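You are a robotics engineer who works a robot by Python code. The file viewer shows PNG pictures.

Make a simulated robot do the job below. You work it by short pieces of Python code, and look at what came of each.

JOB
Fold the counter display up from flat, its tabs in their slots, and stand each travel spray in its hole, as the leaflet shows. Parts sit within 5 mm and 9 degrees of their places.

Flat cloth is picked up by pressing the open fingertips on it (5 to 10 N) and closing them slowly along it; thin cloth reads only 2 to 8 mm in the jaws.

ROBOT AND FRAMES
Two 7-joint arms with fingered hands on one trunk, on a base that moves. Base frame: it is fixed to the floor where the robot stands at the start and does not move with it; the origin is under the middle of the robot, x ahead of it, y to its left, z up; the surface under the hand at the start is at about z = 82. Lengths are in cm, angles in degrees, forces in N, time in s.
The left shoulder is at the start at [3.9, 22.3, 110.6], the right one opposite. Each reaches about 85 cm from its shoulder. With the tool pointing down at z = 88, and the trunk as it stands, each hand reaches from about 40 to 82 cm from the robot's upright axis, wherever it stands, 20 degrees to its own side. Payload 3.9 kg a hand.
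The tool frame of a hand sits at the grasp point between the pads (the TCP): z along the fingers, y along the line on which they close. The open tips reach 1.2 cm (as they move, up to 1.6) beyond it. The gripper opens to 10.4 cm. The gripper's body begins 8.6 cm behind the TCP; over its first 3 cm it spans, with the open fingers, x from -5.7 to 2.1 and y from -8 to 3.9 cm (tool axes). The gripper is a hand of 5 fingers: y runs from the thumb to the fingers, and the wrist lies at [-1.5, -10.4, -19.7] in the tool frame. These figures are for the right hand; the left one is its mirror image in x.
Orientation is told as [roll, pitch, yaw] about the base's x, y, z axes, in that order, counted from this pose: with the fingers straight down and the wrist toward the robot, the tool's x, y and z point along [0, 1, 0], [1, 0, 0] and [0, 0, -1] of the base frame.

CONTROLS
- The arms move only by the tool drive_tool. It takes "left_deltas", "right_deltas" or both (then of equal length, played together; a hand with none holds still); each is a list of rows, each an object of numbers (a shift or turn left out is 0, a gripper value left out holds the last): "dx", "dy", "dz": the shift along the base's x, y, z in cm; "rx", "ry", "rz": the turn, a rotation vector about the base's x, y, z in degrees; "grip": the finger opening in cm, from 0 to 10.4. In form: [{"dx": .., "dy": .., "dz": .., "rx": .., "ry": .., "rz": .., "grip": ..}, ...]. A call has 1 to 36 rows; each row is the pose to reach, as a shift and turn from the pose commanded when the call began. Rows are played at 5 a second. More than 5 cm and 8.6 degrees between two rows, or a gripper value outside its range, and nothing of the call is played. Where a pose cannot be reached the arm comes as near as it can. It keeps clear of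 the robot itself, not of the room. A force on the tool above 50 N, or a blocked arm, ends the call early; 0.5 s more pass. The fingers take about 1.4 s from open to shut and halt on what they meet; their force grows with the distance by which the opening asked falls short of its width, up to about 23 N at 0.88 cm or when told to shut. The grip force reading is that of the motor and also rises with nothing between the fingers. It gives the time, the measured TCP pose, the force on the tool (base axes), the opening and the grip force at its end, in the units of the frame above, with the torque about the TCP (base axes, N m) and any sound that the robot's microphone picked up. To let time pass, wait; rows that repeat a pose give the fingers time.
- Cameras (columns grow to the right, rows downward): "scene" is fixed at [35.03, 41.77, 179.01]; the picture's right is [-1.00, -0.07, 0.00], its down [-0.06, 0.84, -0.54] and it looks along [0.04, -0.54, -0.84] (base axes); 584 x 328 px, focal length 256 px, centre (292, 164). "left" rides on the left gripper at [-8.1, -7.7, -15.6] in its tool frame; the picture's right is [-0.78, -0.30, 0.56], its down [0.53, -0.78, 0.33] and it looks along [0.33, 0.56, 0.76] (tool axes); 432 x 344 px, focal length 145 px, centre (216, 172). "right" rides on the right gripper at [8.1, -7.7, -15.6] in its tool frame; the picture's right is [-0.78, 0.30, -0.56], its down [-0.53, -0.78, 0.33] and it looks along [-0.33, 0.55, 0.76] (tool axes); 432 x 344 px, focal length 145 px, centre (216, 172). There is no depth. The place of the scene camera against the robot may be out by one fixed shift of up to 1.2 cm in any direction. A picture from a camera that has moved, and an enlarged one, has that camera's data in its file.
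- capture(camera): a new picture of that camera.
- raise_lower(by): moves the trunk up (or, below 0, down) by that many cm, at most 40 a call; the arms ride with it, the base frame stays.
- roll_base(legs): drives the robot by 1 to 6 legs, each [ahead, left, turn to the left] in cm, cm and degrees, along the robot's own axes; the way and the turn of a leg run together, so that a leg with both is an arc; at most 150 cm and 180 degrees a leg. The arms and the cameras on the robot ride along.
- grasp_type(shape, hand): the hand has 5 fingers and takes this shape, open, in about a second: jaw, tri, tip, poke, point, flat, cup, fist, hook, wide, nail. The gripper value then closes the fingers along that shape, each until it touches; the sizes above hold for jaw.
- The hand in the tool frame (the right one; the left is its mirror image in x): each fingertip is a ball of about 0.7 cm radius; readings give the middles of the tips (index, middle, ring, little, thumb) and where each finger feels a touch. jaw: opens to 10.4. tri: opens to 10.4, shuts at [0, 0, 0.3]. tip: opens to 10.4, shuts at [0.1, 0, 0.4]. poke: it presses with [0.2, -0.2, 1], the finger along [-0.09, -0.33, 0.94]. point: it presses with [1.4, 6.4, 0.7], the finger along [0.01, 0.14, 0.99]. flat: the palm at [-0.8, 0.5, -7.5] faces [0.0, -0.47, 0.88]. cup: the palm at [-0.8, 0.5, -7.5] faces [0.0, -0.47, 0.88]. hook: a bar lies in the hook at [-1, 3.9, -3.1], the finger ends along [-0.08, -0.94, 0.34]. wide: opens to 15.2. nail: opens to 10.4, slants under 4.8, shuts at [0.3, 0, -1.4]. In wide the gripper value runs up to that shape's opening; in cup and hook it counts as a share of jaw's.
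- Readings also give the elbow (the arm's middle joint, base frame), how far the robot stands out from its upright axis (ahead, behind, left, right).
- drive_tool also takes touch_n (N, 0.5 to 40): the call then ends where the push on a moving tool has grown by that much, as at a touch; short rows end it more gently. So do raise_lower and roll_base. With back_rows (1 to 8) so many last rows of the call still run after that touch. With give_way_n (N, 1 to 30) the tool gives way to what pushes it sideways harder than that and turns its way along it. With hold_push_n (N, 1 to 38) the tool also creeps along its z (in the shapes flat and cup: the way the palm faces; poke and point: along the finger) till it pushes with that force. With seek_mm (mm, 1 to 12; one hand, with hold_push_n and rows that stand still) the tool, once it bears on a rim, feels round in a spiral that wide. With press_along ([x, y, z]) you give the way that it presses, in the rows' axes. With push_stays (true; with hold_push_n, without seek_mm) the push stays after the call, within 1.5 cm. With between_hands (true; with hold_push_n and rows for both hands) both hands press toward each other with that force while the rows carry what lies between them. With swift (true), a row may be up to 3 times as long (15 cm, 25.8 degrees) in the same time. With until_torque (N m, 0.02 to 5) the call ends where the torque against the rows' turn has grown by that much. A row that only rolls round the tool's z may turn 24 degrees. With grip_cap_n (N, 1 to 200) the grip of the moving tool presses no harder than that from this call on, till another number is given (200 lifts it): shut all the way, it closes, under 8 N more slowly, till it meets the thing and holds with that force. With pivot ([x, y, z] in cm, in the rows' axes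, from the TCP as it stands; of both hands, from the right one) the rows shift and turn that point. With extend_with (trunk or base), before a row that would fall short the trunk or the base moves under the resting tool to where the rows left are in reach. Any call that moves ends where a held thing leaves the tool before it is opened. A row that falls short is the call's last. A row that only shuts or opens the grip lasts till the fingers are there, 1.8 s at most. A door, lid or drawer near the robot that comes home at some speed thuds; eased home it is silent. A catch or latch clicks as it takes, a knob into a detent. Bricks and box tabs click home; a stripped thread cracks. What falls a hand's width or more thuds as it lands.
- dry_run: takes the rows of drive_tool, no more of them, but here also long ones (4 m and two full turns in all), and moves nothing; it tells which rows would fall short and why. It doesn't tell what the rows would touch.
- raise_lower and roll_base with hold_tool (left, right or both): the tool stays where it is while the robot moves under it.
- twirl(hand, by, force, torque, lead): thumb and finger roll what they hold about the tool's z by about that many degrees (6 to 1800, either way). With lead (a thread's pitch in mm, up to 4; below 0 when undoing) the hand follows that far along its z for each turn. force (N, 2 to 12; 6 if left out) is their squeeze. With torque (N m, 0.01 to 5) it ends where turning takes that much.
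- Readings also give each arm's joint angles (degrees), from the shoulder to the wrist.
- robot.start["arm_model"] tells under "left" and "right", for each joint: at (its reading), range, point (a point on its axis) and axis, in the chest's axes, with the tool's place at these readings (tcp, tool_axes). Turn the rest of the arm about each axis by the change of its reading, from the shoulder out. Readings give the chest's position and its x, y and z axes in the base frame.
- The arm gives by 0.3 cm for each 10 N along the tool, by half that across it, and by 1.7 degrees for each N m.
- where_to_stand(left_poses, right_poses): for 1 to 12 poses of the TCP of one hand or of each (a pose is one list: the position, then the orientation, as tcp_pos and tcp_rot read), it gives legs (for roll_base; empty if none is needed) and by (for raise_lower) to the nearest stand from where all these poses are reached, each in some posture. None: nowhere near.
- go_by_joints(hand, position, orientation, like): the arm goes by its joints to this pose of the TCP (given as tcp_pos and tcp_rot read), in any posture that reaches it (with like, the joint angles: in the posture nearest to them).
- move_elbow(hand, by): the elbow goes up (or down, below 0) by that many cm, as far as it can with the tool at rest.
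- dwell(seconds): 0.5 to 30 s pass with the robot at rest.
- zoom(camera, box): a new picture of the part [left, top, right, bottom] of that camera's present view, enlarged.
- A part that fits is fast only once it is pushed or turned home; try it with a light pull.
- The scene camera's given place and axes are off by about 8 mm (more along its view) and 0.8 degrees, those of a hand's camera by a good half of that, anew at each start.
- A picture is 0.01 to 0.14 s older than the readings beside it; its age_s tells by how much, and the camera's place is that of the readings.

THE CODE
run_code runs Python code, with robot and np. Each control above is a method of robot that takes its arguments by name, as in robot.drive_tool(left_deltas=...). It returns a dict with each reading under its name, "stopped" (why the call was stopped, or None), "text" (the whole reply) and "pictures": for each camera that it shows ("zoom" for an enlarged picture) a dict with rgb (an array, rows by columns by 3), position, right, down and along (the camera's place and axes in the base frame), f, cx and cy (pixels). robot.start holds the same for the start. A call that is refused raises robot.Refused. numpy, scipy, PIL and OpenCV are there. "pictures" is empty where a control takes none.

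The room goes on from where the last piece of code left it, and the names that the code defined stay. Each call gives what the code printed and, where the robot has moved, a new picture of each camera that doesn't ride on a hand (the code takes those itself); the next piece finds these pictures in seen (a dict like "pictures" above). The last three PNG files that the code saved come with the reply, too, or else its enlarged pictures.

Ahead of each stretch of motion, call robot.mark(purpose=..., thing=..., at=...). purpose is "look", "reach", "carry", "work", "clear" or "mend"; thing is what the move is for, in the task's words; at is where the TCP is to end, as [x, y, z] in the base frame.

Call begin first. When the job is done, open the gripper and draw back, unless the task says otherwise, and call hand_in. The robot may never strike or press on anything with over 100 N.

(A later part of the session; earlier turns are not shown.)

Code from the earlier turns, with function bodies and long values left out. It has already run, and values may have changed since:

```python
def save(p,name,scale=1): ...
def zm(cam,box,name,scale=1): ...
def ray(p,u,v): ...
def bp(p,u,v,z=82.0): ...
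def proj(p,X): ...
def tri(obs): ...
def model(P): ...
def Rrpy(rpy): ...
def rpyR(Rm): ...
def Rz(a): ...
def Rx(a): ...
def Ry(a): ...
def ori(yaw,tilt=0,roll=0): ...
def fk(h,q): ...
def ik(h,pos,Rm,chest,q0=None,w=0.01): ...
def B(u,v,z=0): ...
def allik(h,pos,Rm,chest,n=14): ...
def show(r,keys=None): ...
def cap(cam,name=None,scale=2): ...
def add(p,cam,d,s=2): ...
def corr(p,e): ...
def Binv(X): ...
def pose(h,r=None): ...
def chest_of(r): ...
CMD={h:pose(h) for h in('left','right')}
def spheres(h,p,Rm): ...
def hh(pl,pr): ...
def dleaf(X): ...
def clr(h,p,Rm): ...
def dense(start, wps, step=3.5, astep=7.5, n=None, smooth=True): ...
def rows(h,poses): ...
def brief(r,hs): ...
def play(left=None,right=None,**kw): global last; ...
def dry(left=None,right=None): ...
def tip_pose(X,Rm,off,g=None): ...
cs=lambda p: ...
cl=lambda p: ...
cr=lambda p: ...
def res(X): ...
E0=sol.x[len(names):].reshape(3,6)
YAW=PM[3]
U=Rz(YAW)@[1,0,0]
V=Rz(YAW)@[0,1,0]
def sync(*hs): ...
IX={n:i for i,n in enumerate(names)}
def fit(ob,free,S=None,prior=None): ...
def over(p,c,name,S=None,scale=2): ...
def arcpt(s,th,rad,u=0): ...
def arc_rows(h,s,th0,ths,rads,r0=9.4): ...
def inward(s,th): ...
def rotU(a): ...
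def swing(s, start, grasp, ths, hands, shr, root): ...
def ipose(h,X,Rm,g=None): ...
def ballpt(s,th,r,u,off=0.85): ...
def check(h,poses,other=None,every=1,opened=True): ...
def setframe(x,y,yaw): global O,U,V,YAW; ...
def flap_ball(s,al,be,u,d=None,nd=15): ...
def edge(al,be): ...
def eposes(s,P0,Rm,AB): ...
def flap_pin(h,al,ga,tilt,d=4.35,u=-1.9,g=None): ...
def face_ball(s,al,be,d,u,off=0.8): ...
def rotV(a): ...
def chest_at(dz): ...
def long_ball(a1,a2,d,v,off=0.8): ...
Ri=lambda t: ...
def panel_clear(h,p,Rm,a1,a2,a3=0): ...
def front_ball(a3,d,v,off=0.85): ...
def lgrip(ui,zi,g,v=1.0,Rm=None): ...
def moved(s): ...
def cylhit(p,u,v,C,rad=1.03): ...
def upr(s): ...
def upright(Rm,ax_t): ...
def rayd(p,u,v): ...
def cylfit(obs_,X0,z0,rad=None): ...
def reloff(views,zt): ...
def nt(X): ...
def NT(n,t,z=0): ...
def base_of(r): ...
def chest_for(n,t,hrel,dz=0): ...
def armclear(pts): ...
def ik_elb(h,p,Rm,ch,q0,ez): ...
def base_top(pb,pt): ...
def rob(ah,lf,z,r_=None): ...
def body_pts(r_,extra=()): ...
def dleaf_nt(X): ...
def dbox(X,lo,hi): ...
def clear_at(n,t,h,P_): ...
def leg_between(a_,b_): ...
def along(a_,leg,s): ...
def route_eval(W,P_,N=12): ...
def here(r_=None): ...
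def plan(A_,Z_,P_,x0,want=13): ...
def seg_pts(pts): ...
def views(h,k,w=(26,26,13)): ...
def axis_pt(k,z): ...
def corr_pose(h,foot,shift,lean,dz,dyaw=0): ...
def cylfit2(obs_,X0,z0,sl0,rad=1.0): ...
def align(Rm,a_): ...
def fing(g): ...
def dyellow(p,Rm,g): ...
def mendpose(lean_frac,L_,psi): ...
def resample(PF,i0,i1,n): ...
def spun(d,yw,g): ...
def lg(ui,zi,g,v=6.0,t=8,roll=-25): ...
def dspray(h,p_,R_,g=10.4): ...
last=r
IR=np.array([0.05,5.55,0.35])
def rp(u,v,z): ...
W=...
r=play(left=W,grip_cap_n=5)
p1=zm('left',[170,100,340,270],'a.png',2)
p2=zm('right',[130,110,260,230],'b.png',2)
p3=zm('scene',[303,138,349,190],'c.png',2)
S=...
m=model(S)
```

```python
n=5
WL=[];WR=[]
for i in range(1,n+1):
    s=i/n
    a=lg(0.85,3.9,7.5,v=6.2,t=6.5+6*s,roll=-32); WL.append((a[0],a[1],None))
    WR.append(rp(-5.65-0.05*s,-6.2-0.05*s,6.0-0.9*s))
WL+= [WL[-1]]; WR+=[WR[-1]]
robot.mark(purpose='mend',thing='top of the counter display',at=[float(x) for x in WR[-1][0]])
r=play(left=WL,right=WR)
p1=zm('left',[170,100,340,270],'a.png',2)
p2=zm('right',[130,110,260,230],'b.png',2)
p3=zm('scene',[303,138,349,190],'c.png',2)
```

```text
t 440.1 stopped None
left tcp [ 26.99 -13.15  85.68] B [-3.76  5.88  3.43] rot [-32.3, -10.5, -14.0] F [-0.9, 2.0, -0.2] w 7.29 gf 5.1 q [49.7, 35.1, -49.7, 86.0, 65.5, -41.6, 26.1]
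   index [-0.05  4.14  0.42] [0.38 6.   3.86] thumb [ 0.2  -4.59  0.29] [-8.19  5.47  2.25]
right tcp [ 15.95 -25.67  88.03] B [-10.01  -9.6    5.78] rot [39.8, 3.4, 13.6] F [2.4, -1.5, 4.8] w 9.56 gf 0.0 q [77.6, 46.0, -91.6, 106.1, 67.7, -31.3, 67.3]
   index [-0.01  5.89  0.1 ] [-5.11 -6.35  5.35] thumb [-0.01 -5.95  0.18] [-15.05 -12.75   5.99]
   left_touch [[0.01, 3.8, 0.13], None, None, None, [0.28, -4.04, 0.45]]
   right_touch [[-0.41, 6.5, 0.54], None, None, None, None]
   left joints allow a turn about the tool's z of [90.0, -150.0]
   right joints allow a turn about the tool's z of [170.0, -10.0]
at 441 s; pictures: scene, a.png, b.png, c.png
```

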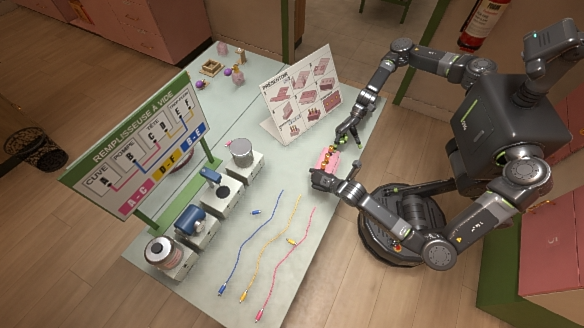

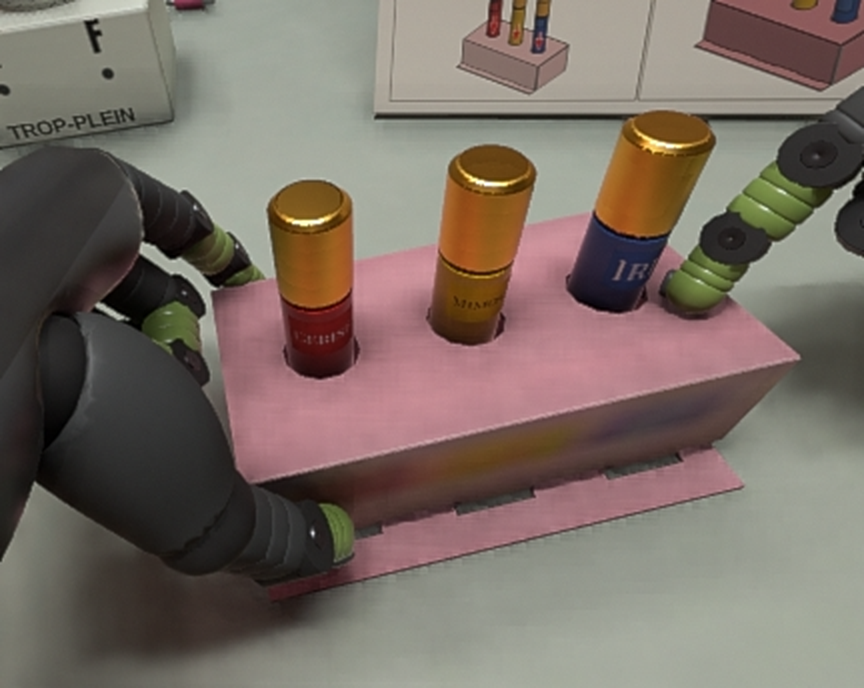

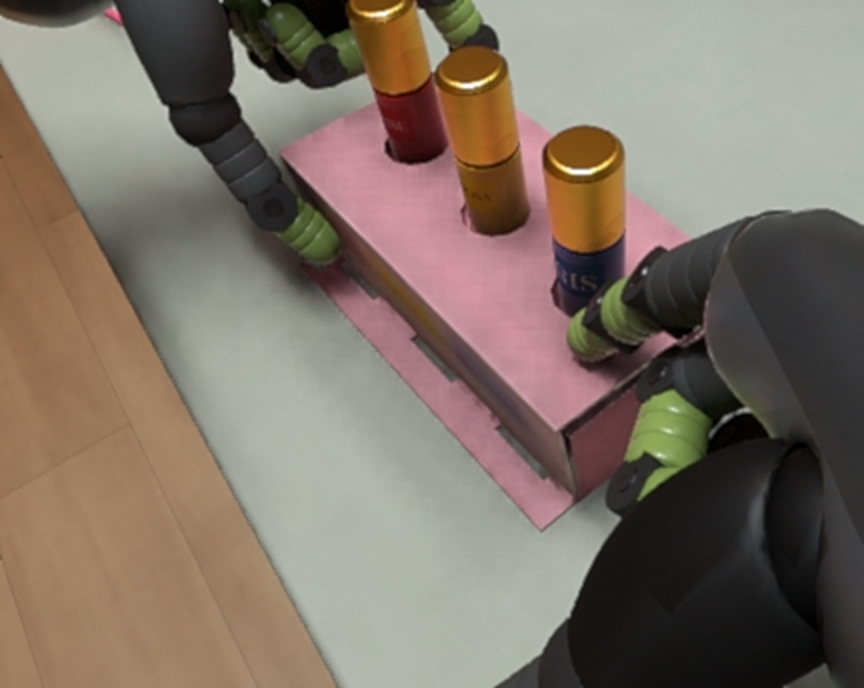

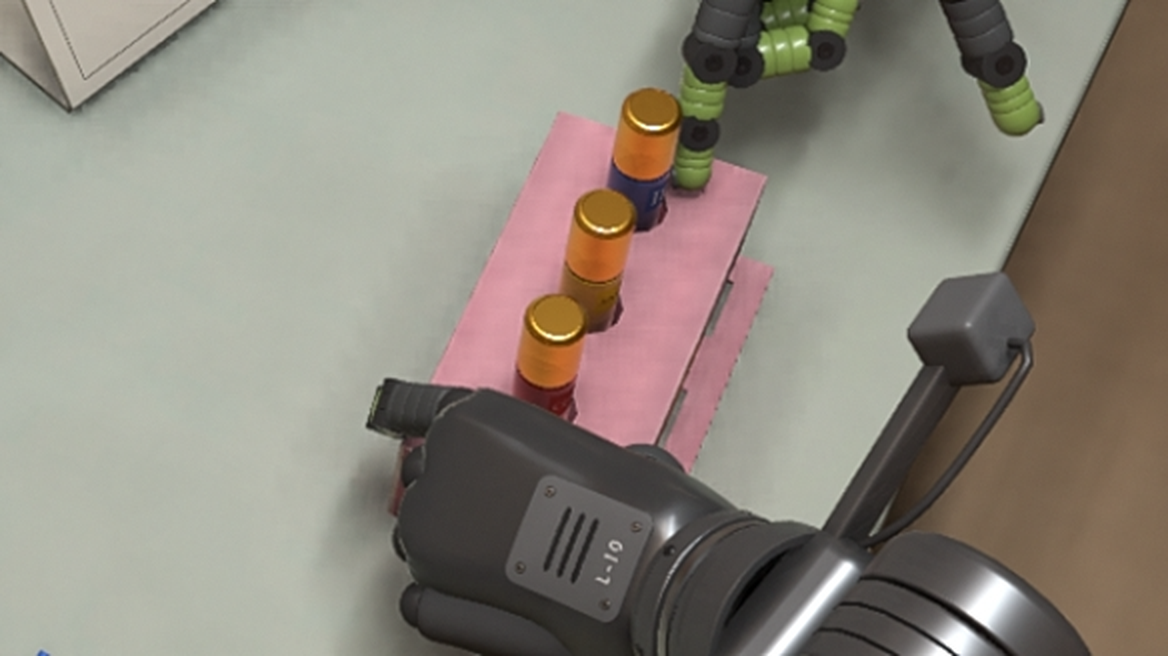

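```python
p,R=CMD['left']
robot.mark(purpose='mend',thing='tabs of the counter display',at=[float(x) for x in p])
r=play(left=[(p,R,7.3),(p,R,7.75),(p,R,7.75),(p,R,7.75)])
print(r.get('heard'),r['right_ft_force'])
p1=zm('left',[170,100,340,270],'a.png',2)
p2=zm('right',[130,110,260,230],'b.png',2)
p3=zm('scene',[303,138,349,190],'c.png',2)
```

```text
t 442.3 stopped None
left tcp [ 27.14 -13.29  85.67] B [-3.57  5.8   3.42] rot [-32.4, -10.5, -13.7] F [0.4, 0.1, 0.9] w 7.68 gf 0.1 q [49.6, 35.1, -49.7, 86.2, 65.1, -41.5, 26.6]
   index [0.04 4.29 0.47] [0.73 6.01 3.79] thumb [ 0.13 -5.04  0.27] [-8.44  5.27  2.21]
   left_mean force [-0.69, 0.33, -0.53]
   left_touch [[0.02, 3.7, -0.04], None, None, None, [0.09, -4.18, 0.37]]
   right_mean force [2.47, -0.78, 5.16]
   right_touch [[-0.42, 5.37, 0.93], None, None, None, None]
   left joints allow a turn about the tool's z of [90.0, -150.0]
   heard click, click, click
click, click, click [0.9, -0.2, 4.9]
at 443 s; pictures: scene, a.png, b.png, c.png
```

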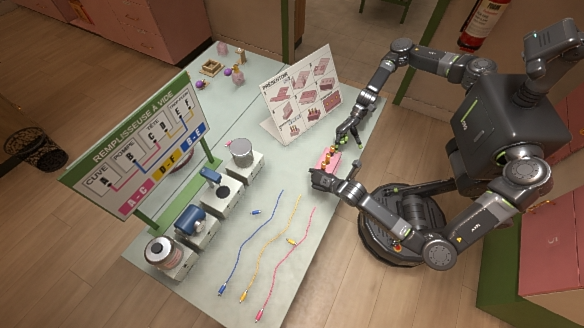

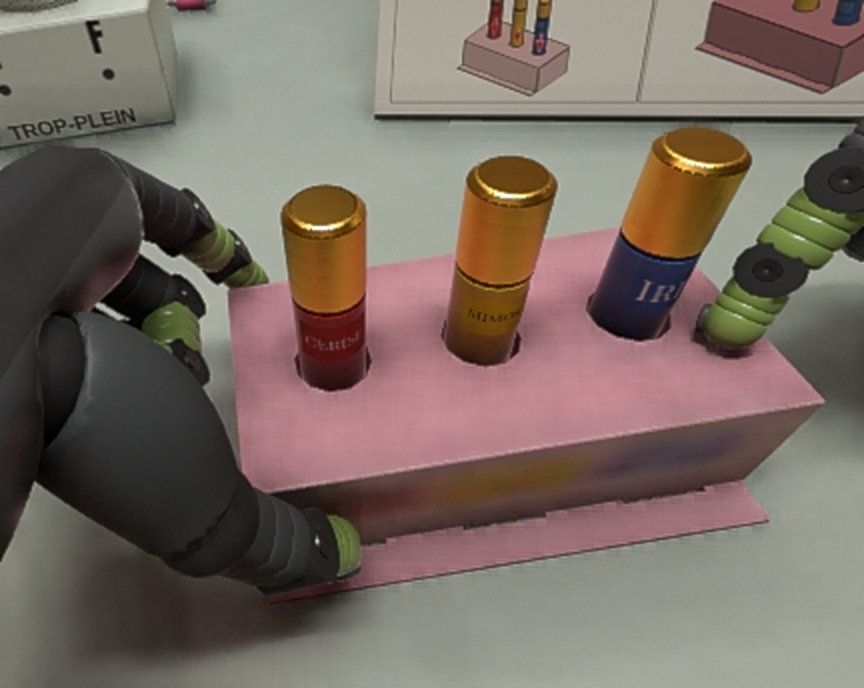

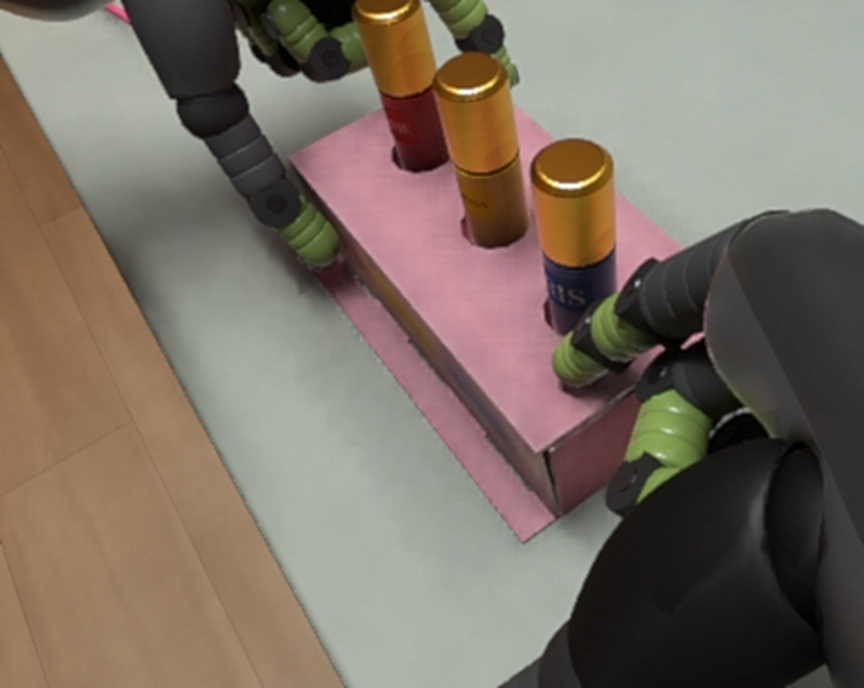

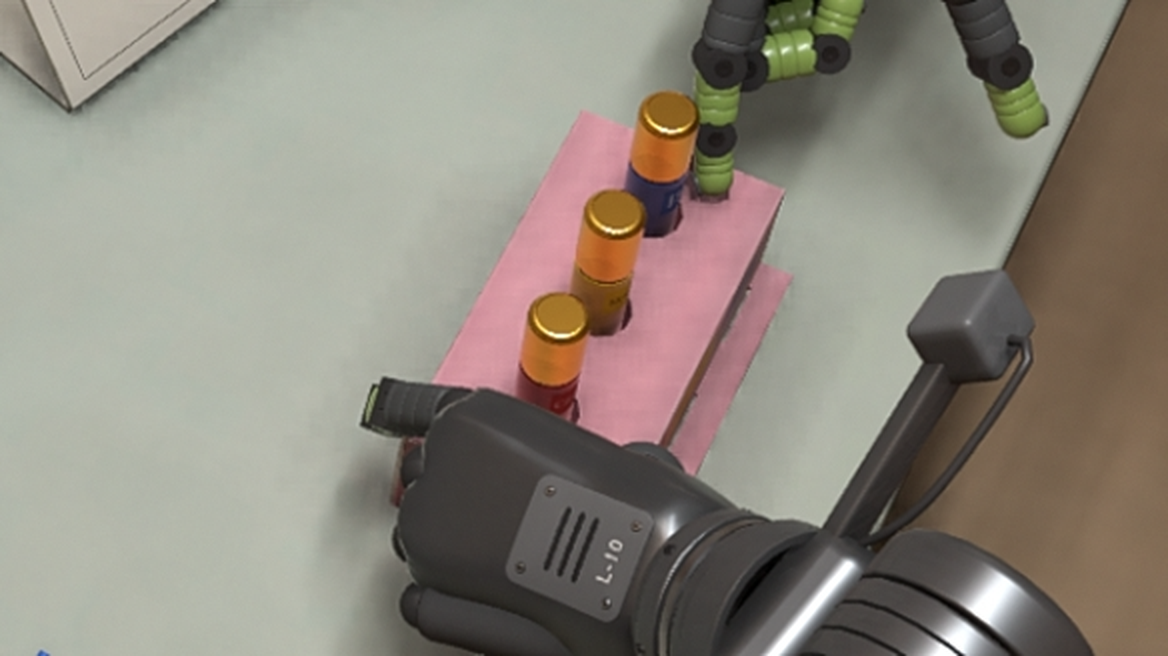

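```python
S=fit([(p1,1,{'FR':(769,520),'FL':(268,600),'tfR':(823,402),'tfL':(250,492),'btL':(229,290)},2),(p2,2,{'FR':(525,542),'tfR':(537,453),'tfL':(289,157),'eR':(556,517)},2),(p3,0,{'FR':(793,276),'tfR':(784,189),'btR':(582,111)},2)],['x','y','yaw','a1','a2','a3'],S=S)
setframe(*S[[IX['x'],IX['y'],IX['yaw']]])
m=model(S)
for k in('btR','tfR','eR','eL','hR','hM','hL','FR','FL'): print(k,Binv(m[k]).round(2))
tops={'red':[(p1,324,206,1),(p3,558,316,0)],'yellow':[(p1,513,178,1),(p2,471,74,2),(p3,614,213,0)],'blue':[(p1,701,150,1),(p2,574,162,2),(p3,669,114,0)]}
for k,o in tops.items():
    X=tri([(corr(p,E0[c]),u/2,v/2) for p,u,v,c in o]); X=X[0] if isinstance(X,tuple) else X
    print(k,Binv(X).round(2))
for h in('left','right'):
    p,R=pose(h,last); ft=np.array(last[h+'_fingertips']); print(h,[Binv(p+R@f).round(2) for f in ft])
```

```text
{'x': 27.96, 'y': -20.44, 'yaw': -23.56, 'a1': 92.96, 'a2': 88.04, 'a3': 89.44} rms 1.15
btR [-0.24 -7.48  4.65]
tfR [-7.47 -7.48  4.52]
eR [-7.44 -7.48  0.03]
eL [-7.44  7.48  0.03]
hR [-3.91 -4.49  4.58]
hM [-3.91 -0.    4.58]
hL [-3.91  4.49  4.58]
FR [-8.62 -7.48  0.  ]
FL [-8.62  7.48  0.  ]
red [-3.71  4.56 10.31]
yellow [-3.63  0.01 10.11]
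blue [-3.63 -4.48 10.1 ]
left [array([0.66, 6.75, 3.79]), array([-5.29,  9.72,  7.68]), array([-5.83, 11.5 ,  7.28]), array([-6.03, 12.69,  7.01]), array([-8.43,  5.35,  2.21])]
right [array([-5.42, -6.33,  5.29]), array([ -7.  , -12.67,   8.96]), array([ -6.16, -14.22,   8.67]), array([ -5.41, -15.37,   8.44]), array([-13.83, -13.09,   6.11])]
at 443 s; pictures: none, as the robot has not moved
```

```python
q1=zm('right',[195,165,245,215],'a.png',2)
q2=zm('left',[195,140,255,260],'b.png',2)
q3=zm('scene',[310,160,330,186],'c.png',2)
```

```text
at 445 s; pictures: a.png, b.png, c.png
```

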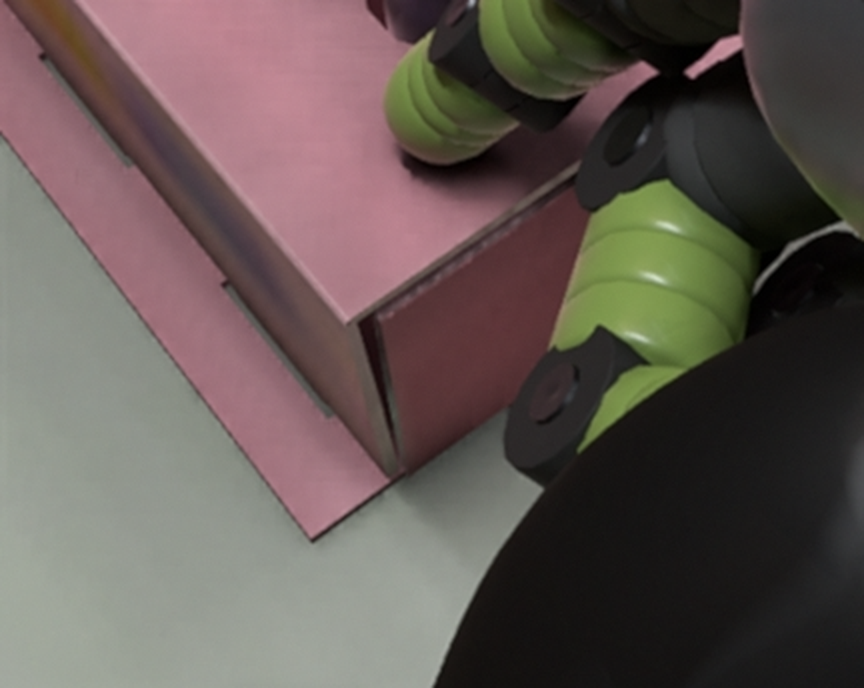

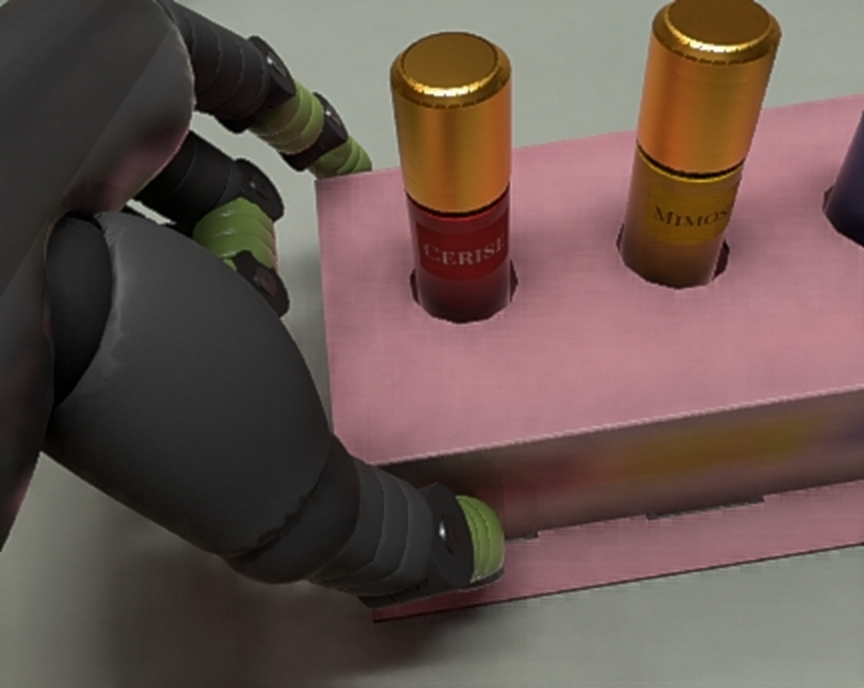

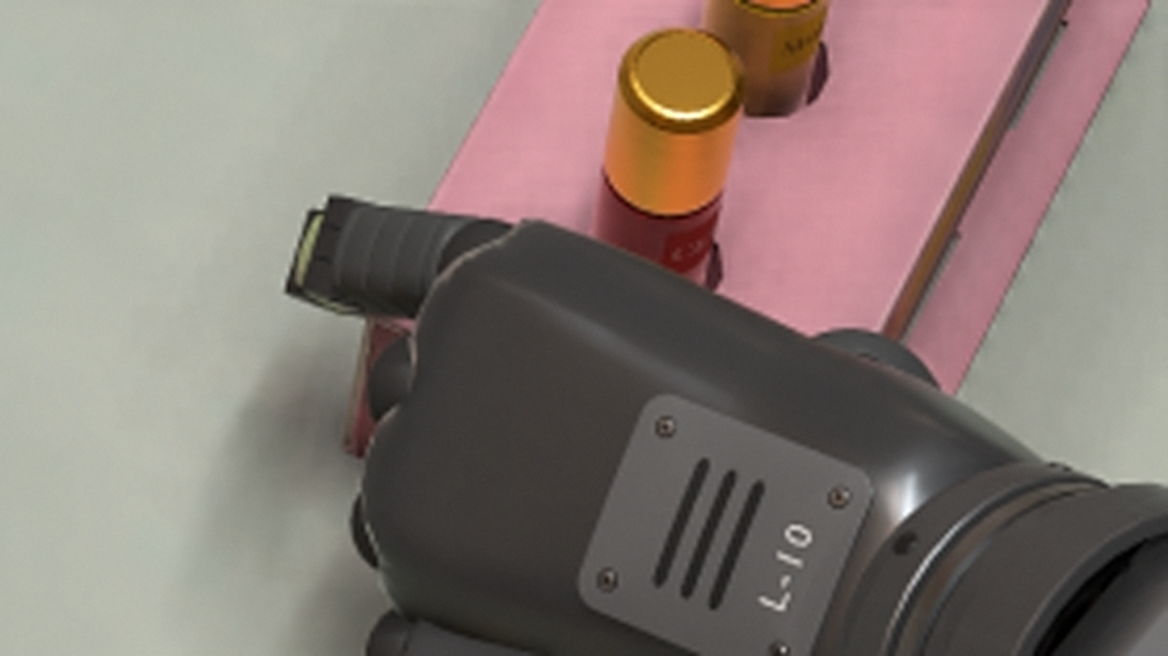

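```python
pl,Rl=CMD['left']; pr,Rr=CMD['right']
Z=np.array([0,0,1.])
WR=[(pr+Z*0.5-V*0.05,Rr,None),(pr+Z*1.2-V*0.25,Rr,None),(pr+Z*2.1-V*0.9,Rr,None)]
WL=[(pl,Rl,7.75),(pl,Rl,8.6),(pl,Rl,9.5),(pl+V*0.4,Rl,10.4),(pl+V*1.4+Z*0.1,Rl,10.4),(pl+V*3+Z*0.6,Rl,10.4)]
Rrf=Rrpy([25,0,14]); Rlf=ori(-25,5,-20)
WR+=dense(WR[-1],[(pr+Z*5-V*3.5,Rr,None),(np.array([11.5,-33,99.]),Rrf,None)],n=9)
WL+=dense(WL[-1],[(pl+V*6+Z*3.5,Rl,10.4),(np.array([22,0,98.]),Rlf,10.4)],n=8)
while len(WR)<len(WL): WR.append(WR[-1])
print(len(WL),len(WR))
for i,(a,b) in enumerate(zip(WL,WR)): print(i,dspray('left',a[0],a[1],a[2]),dspray('right',b[0],b[1]),clr('left',*a[:2]),clr('right',*b[:2]),Binv(a[0]+a[1]@[0,-(a[2]/2+0.8),0.2]).round(1),Binv(a[0]+a[1]@[0,(a[2]/2+0.7),0.2]).round(1))
dry(left=WL,right=WR)
```

```text
14 14
0 [1.9, 5.1, 8.9] [8.5, 4.0, -0.3] ('leaf', np.float64(21.9), 'table', np.float64(3.4)) ('leaf', np.float64(16.6), 'table', np.float64(5.3)) [-8.1  5.4  2.3] [0.9 7.  4. ]
1 [1.9, 5.3, 9.0] [8.7, 4.2, -0.1] ('leaf', np.float64(21.9), 'table', np.float64(3.4)) ('leaf', np.float64(16.9), 'table', np.float64(6.0)) [-8.5  5.4  2.2] [1.3 7.1 4. ]
2 [1.9, 5.5, 9.2] [9.3, 4.9, 0.5] ('leaf', np.float64(21.9), 'table', np.float64(3.4)) ('leaf', np.float64(17.2), 'table', np.float64(6.9)) [-8.9  5.3  2.1] [1.7 7.1 4.1]
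3 [2.3, 6.1, 9.7] [9.8, 5.3, 0.9] ('leaf', np.float64(22.1), 'table', np.float64(3.4)) ('leaf', np.float64(17.3), 'table', np.float64(7.4)) [-9.4  5.6  2. ] [2.2 7.6 4.2]
4 [3.2, 6.8, 10.6] [10.7, 6.2, 1.8] ('leaf', np.float64(22.6), 'table', np.float64(3.5)) ('leaf', np.float64(17.5), 'table', np.float64(8.4)) [-9.4  6.6  2.1] [2.2 8.6 4.3]
5 [4.7, 8.1, 12.0] [11.7, 7.2, 2.8] ('leaf', np.float64(23.6), 'table', np.float64(4.0)) ('leaf', np.float64(17.8), 'table', np.float64(9.6)) [-9.4  8.2  2.6] [ 2.2 10.2  4.8]
6 [5.4, 8.8, 12.8] [12.8, 8.3, 3.9] ('leaf', np.float64(24.4), 'table', np.float64(4.9)) ('leaf', np.float64(18.6), 'table', np.float64(11.0)) [-9.4  9.1  3.5] [ 2.2 11.1  5.7]
7 [6.6, 10.3, 14.4] [13.9, 9.5, 5.2] ('leaf', np.float64(26.0), 'table', np.float64(6.5)) ('leaf', np.float64(19.5), 'table', np.float64(12.5)) [-9.4 10.8  5.1] [ 2.2 12.8  7.3]
8 [8.1, 12.1, 16.1] [15.1, 10.8, 6.7] ('leaf', np.float64(28.2), 'table', np.float64(8.5)) ('leaf', np.float64(20.2), 'table', np.float64(13.9)) [-11.  12.   7.] [ 0.6 13.7  9. ]
9 [8.2, 12.6, 17.0] [16.4, 12.2, 8.2] ('leaf', np.float64(30.6), 'table', np.float64(10.4)) ('leaf', np.float64(20.8), 'table', np.float64(15.4)) [-13.   13.    8.9] [-1.3 14.3 10.7]
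10 [8.7, 13.1, 17.6] [17.5, 13.4, 9.5] ('leaf', np.float64(33.0), 'table', np.float64(12.4)) ('leaf', np.float64(21.4), 'table', np.float64(16.6)) [-15.   14.   10.7] [-3.2 14.9 12.3]
11 [9.9, 14.1, 18.5] [18.2, 14.0, 10.2] ('leaf', np.float64(35.4), 'table', np.float64(14.3)) ('leaf', np.float64(21.7), 'table', np.float64(17.3)) [-17.   15.   12.6] [-5.2 15.5 13.9]
12 [11.2, 15.2, 19.5] [18.2, 14.0, 10.2] ('leaf', np.float64(37.5), 'table', np.float64(16.0)) ('leaf', np.float64(21.7), 'table', np.float64(17.3)) [-18.7  15.8  14.2] [-6.9 16.  15.3]
13 [12.0, 15.9, 20.1] [18.2, 14.0, 10.2] ('leaf', np.float64(38.6), 'table', np.float64(16.8)) ('leaf', np.float64(21.7), 'table', np.float64(17.3)) [-19.6  16.3  15.1] [-7.7 16.3 16. ]
every row is in reach
left fingertips at the last pose, as now bent (base frame): [[25.8, -1.8, 98.1], [22.2, 2.6, 102.7], [22.7, 4.5, 102.8], [23.2, 5.6, 103.0], [17.6, 1.9, 97.4]]
right fingertips at the last pose, as now bent (base frame): [[16.2, -31.7, 98.5], [11.7, -35.9, 102.8], [11.8, -37.7, 103.0], [12.0, -39.0, 103.0], [5.5, -34.4, 98.8]]
at 447 s; pictures: scene
```

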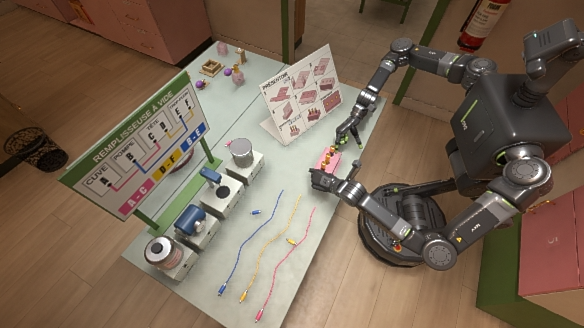

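```python
print('nominal idx',Binv(pr+Rr@IR).round(2))
off=-U*0.55-V*0.35
WR=[(pr+Z*0.5+off*0.7,Rr,None),(pr+Z*1.2+off-V*0.25,Rr,None),(pr+Z*2.1+off*1.2-V*0.9,Rr,None)]
WR+=dense(WR[-1],[(pr+Z*5-V*3.5+off*1.5,Rr,None),(np.array([11.5,-33,99.]),Rrf,None)],n=11)
print([dspray('right',b[0],b[1])[2] for b in WR[:5]])
robot.mark(purpose='clear',thing='counter display',at=[11.5,-33,99])
r=play(left=WL,right=WR)
print(r.get('heard'))
pl_=cap('left','l.png'); pr_=cap('right','r.png')
p3=zm('scene',[303,138,349,190],'c.png',2)
```

```text
nominal idx [-4.86 -5.94  5.1 ]
[0.1, 0.5, 1.2, 1.5, 2.1]
t 450.8 stopped None
left tcp [21.79  0.07 98.07] B [-13.85  16.34  15.82] rot [-20.0, -4.6, -23.4] F [-0.7, -1.1, 0.0] w 10.14 gf 0.0 q [61.1, 53.5, -43.8, 96.3, 83.0, -65.9, 14.6]
   index [0.04 5.93 0.2 ] [-7.93 16.32 16.09] thumb [ 0.08 -5.89  0.25] [-19.7   16.31  15.09]
right tcp [ 11.41 -32.89  99.02] B [-10.19 -18.02  16.77] rot [25.0, 0.3, 13.7] F [0.3, 0.3, -0.3] w 9.87 gf 0.1 q [93.2, 59.1, -87.5, 124.3, 72.5, -52.3, 66.0]
   index [-0.01  5.79  0.32] [ -5.66 -14.42  16.45] thumb [ 0.06 -6.01  0.17] [-15.05 -21.56  16.67]
   left joints allow a turn about the tool's z of [100.0, -180.0]
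   right joints allow a turn about the tool's z of [160.0, -210.0]
None
at 451 s; pictures: scene, l.png, r.png, c.png
```

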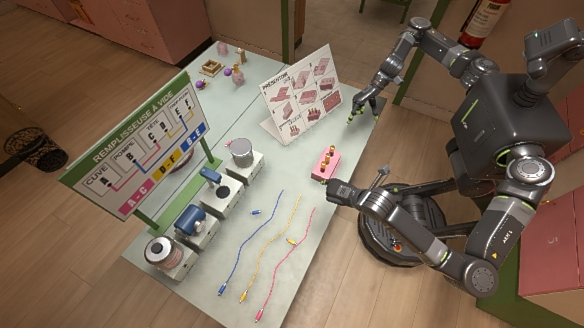

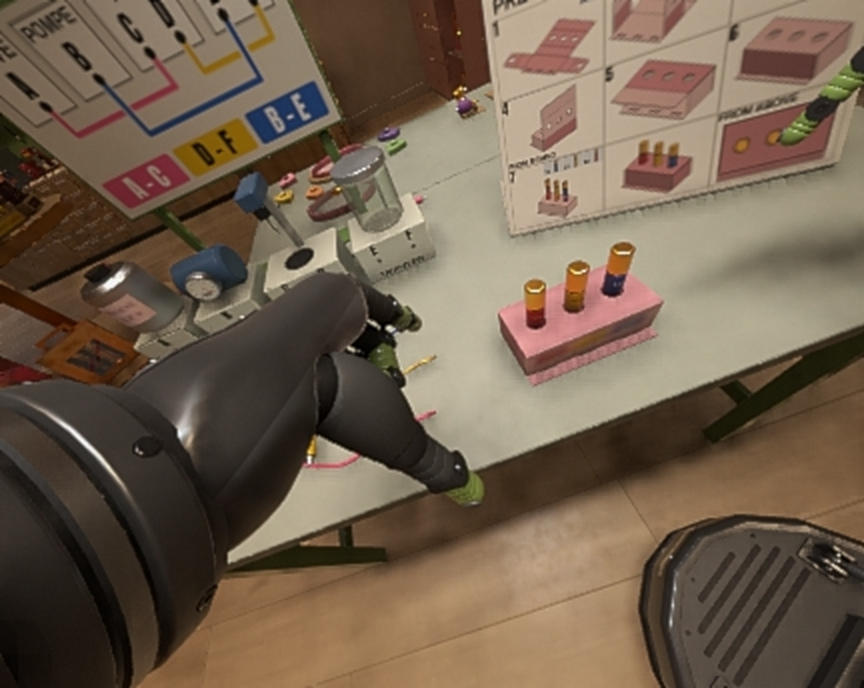

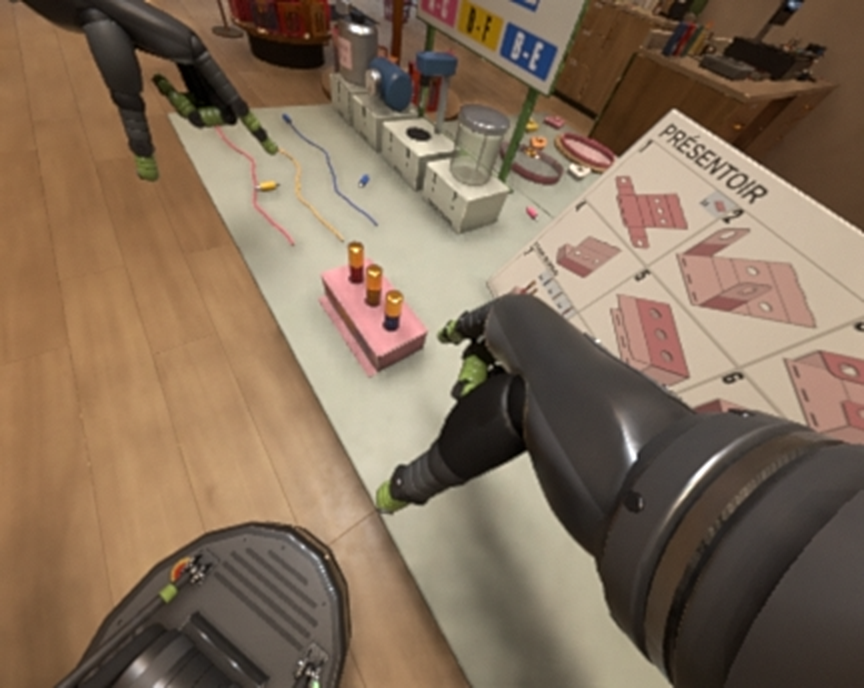

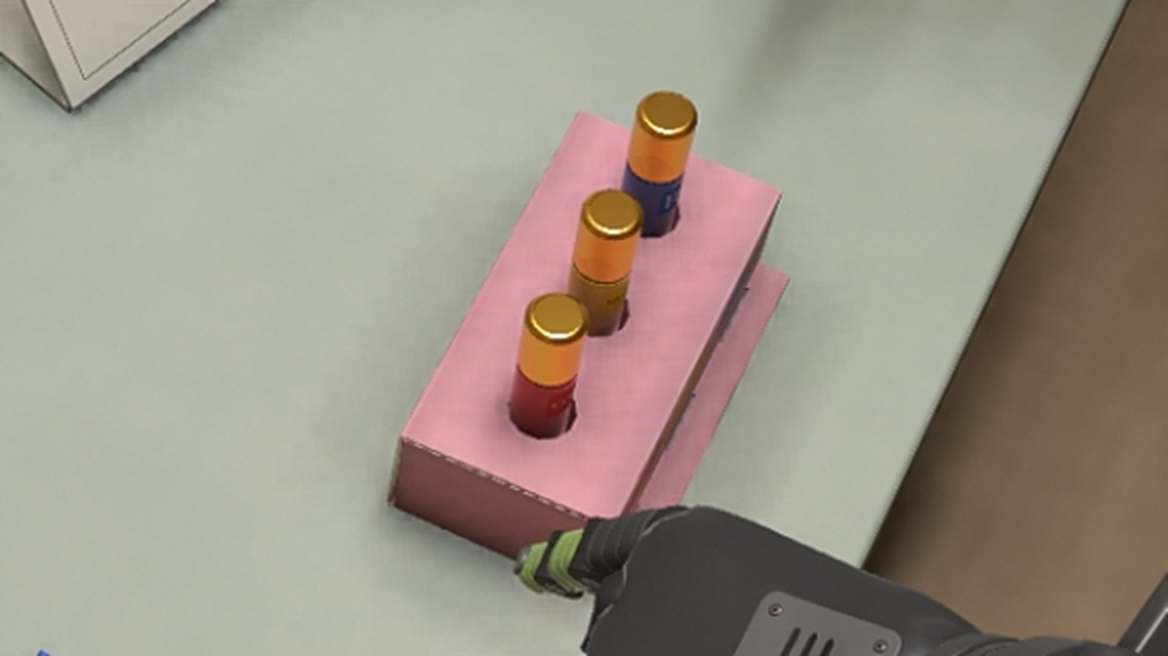

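```python
p1=zm('left',[243,115,337,197],'a.png',2)
p2=zm('right',[150,115,230,192],'b.png',2)
p4=zm('left',[245,0,432,125],'c.png',2)
```

```text
at 451 s; pictures: a.png, b.png, c.png
```

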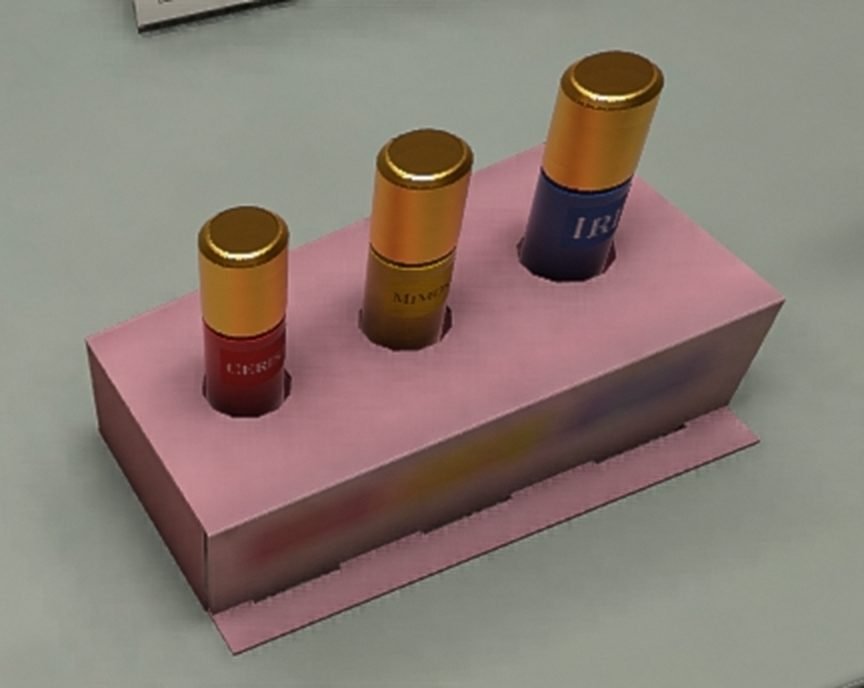

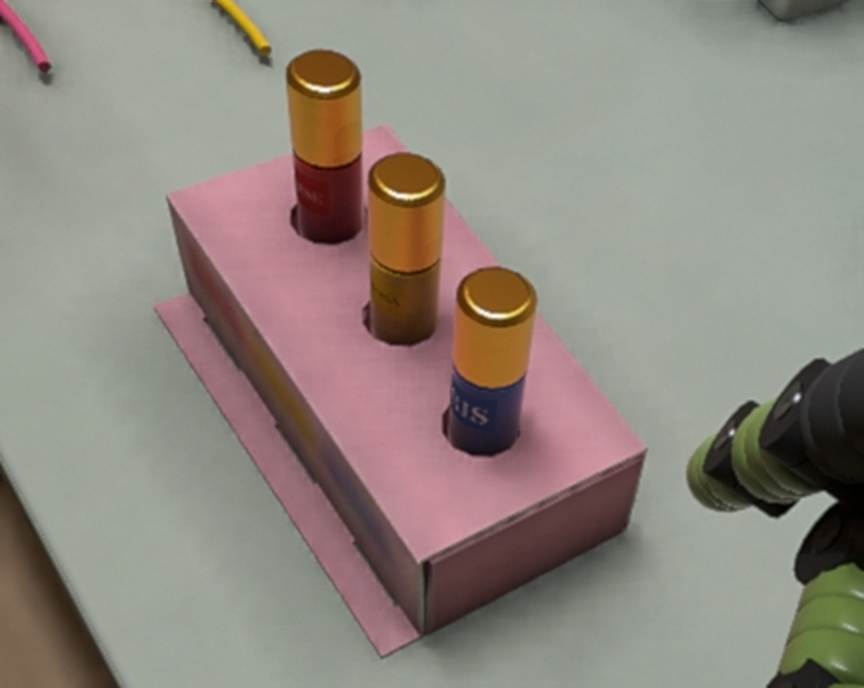

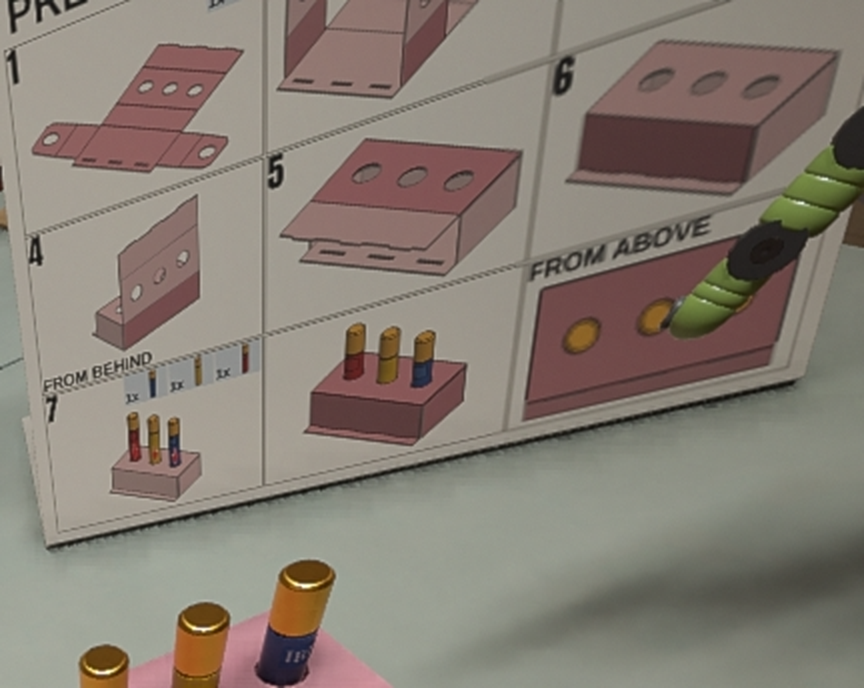

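```python
S=fit([(p1,1,{'FR':(760,440),'FL':(235,654),'tfR':(785,299),'tfL':(206,532),'btL':(86,340),'BL':(100,432),'eL':(210,613),'eR':(727,405)},2),(p2,2,{'FR':(383,657),'FL':(154,307),'tfR':(419,560),'tfL':(167,195),'btR':(647,450),'btL':(384,126),'BR':(628,527),'eR':(420,633)},2),(p3,0,{'FR':(790,276),'tfR':(781,191),'btR':(579,111),'btL':(401,436),'BL':(390,503)},2)],['x','y','yaw','a1','a2','a3'],S=S)
setframe(*S[[IX['x'],IX['y'],IX['yaw']]])
m=model(S)
for k in('btR','tfR','eR','hR','hM','hL'): print(k,Binv(m[k]).round(2))
tops={'red':[(p1,244,230,1),(p2,324,68,2),(p3,556,316,0)],'yellow':[(p1,426,151,1),(p2,407,173,2),(p3,612,212,0)],'blue':[(p1,613,73,1),(p2,497,290,2),(p3,667,113,0)]}
TP={}
for k,o in tops.items():
    X,e=tri([(corr(p,E0[c]),u/2,v/2) for p,u,v,c in o]); TP[k]=X; print(k,Binv(X).round(2),np.round(e,2))
q1=zm('left',[260,117,320,167],'a.png',2)
q2=zm('right',[170,118,210,170],'b.png',2)
```

```text
{'x': 27.98, 'y': -20.34, 'yaw': -23.3, 'a1': 92.41, 'a2': 88.93, 'a3': 89.68} rms 1.43
btR [-0.2  -7.48  4.65]
tfR [-7.43 -7.48  4.48]
eR [-7.35 -7.48 -0.01]
hR [-3.86 -4.49  4.56]
hM [-3.86  0.    4.56]
hL [-3.86  4.49  4.56]
red [-3.57  4.48 10.17] [0.06 0.03 0.04]
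yellow [-3.56 -0.02 10.19] [0.07 0.04 0.03]
blue [-3.6  -4.52 10.17] [0.07 0.04 0.03]
at 451 s; pictures: a.png, b.png
```

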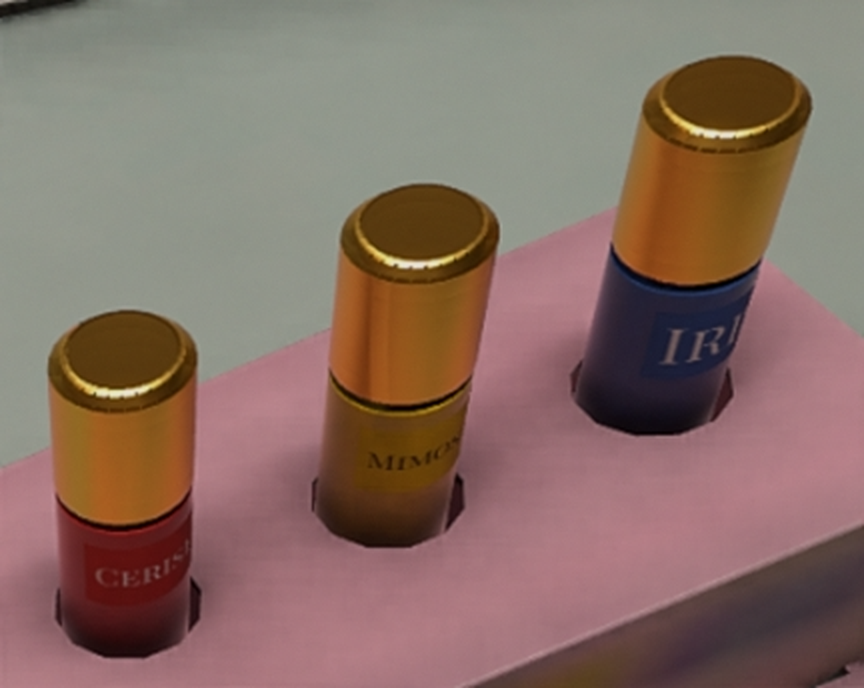

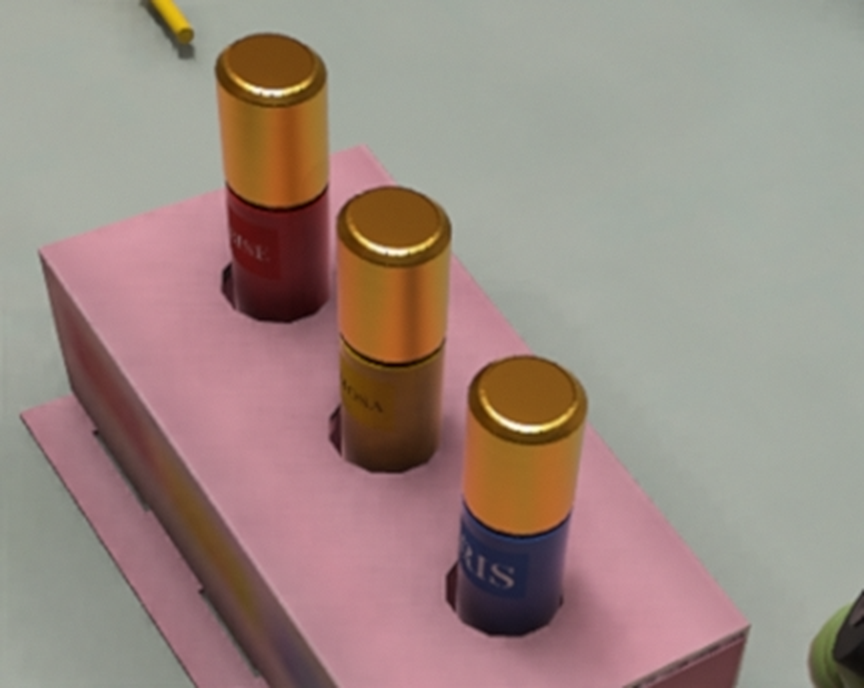

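```python
ed={'red':((84,570),(280,252)),'yellow':((358,460),(392,408)),'blue':((648,345),(527,577))}
for k,(a,b) in ed.items():
    A=cylhit(corr(q1,E0[1]),a[0]/2,a[1]/2,TP[k]); Bb=cylhit(corr(q2,E0[2]),b[0]/2,b[1]/2,TP[k])
    print(k,A,Bb,'centre',(A[0]+Bb[0])/2,'front',180+YAW)
from PIL import Image
now=robot.capture(camera='scene')['pictures']['scene']['rgb']; st=robot.start['pictures']['scene']['rgb']
im=np.concatenate([np.array(st)[30:328,40:420],np.array(now)[30:328,40:420]],1).astype(np.uint8)
Image.fromarray(im).resize((im.shape[1]*2,im.shape[0]*2),Image.LANCZOS).save('cmp.png')
```

```text
red (89.5, 88.48, np.True_) (217.6, 88.57, np.True_) centre 153.55 front 156.69516877366175
yellow (93.5, 88.43, np.True_) (214.7, 88.48, np.True_) centre 154.1 front 156.69516877366175
blue (103.0, 88.53, np.True_) (227.0, 88.44, np.True_) centre 165.0 front 156.69516877366175
at 451 s; pictures: cmp.png
```

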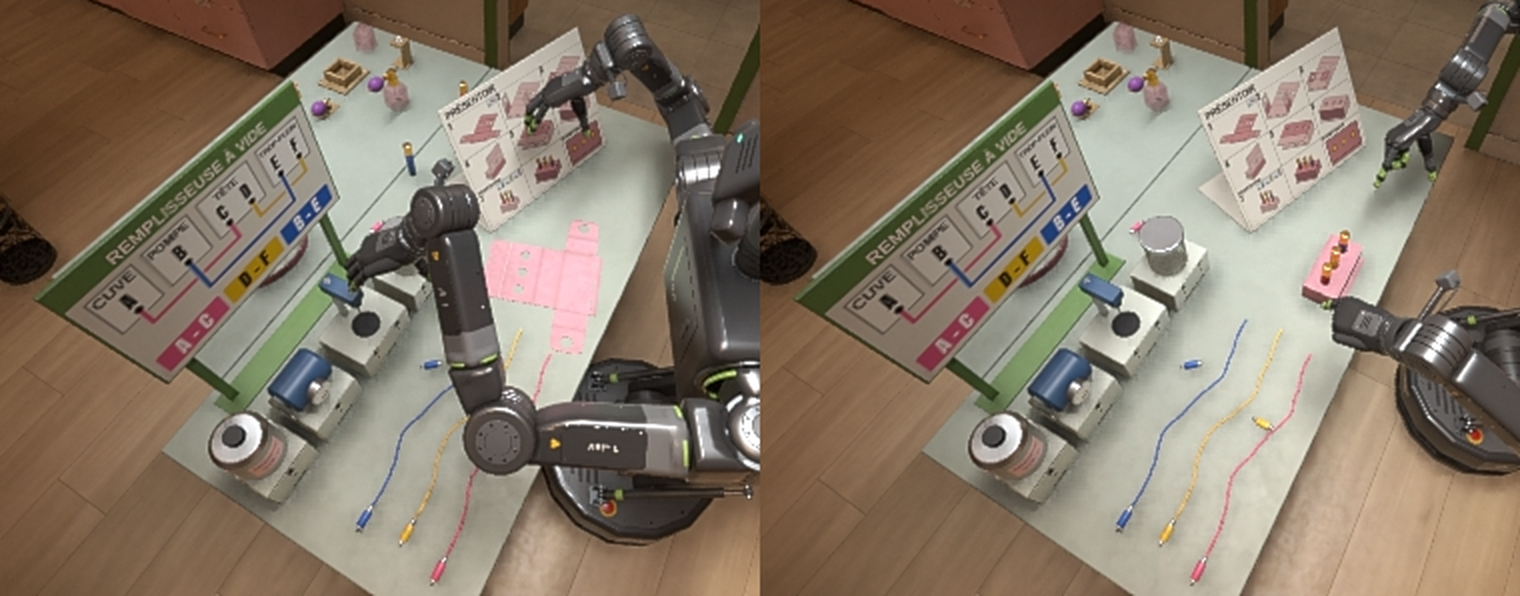

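```python
z1=zm('left',[303,62,345,100],'a.png',2)
import cv2
def unwrap(p,C,c,a0=60,a1=260):
    pc=corr(p,E0[c]); ang=np.radians(np.arange(a0,a1,0.2)); zs=np.arange(89.4,87.4,-0.01)
    X=np.stack([C[0]+1.0*np.cos(ang)[None,:]+0*zs[:,None],C[1]+1.0*np.sin(ang)[None,:]+0*zs[:,None],zs[:,None]+0*ang[None,:]],-1)
    d=X-np.array(pc['position']); w=d@np.array(pc['along'])
    u=pc['cx']+pc['f']*(d@np.array(pc['right']))/w; v=pc['cy']+pc['f']*(d@np.array(pc['down']))/w
    return cv2.remap(np.array(p['rgb']).astype(np.uint8),u.astype(np.float32),v.astype(np.float32),cv2.INTER_CUBIC)
b1=zm('left',[293,118,322,150],'b.png',2); b2=zm('right',[185,143,209,168],'c.png',2)
rowsI=[]
for p,c,k in((q1,1,'red'),(q2,2,'red'),(b1,1,'blue'),(b2,2,'blue')):
    im=unwrap(p,TP[k],c); im=np.clip(im.astype(float)*1.6,0,255).astype(np.uint8).copy()
    for a in range(60,260,10): cv2.line(im,((a-60)*5,0),((a-60)*5,15),(255,255,255),1); cv2.putText(im,str(a),((a-60)*5+2,14),0,0.4,(255,255,255))
    rowsI.append(im)
Image.fromarray(np.concatenate(rowsI,0)).save('u.png')
save(z1,'z.png',2); save(b1,'b.png',2)
```

```text
at 451 s; pictures: u.png, z.png, b.png
```

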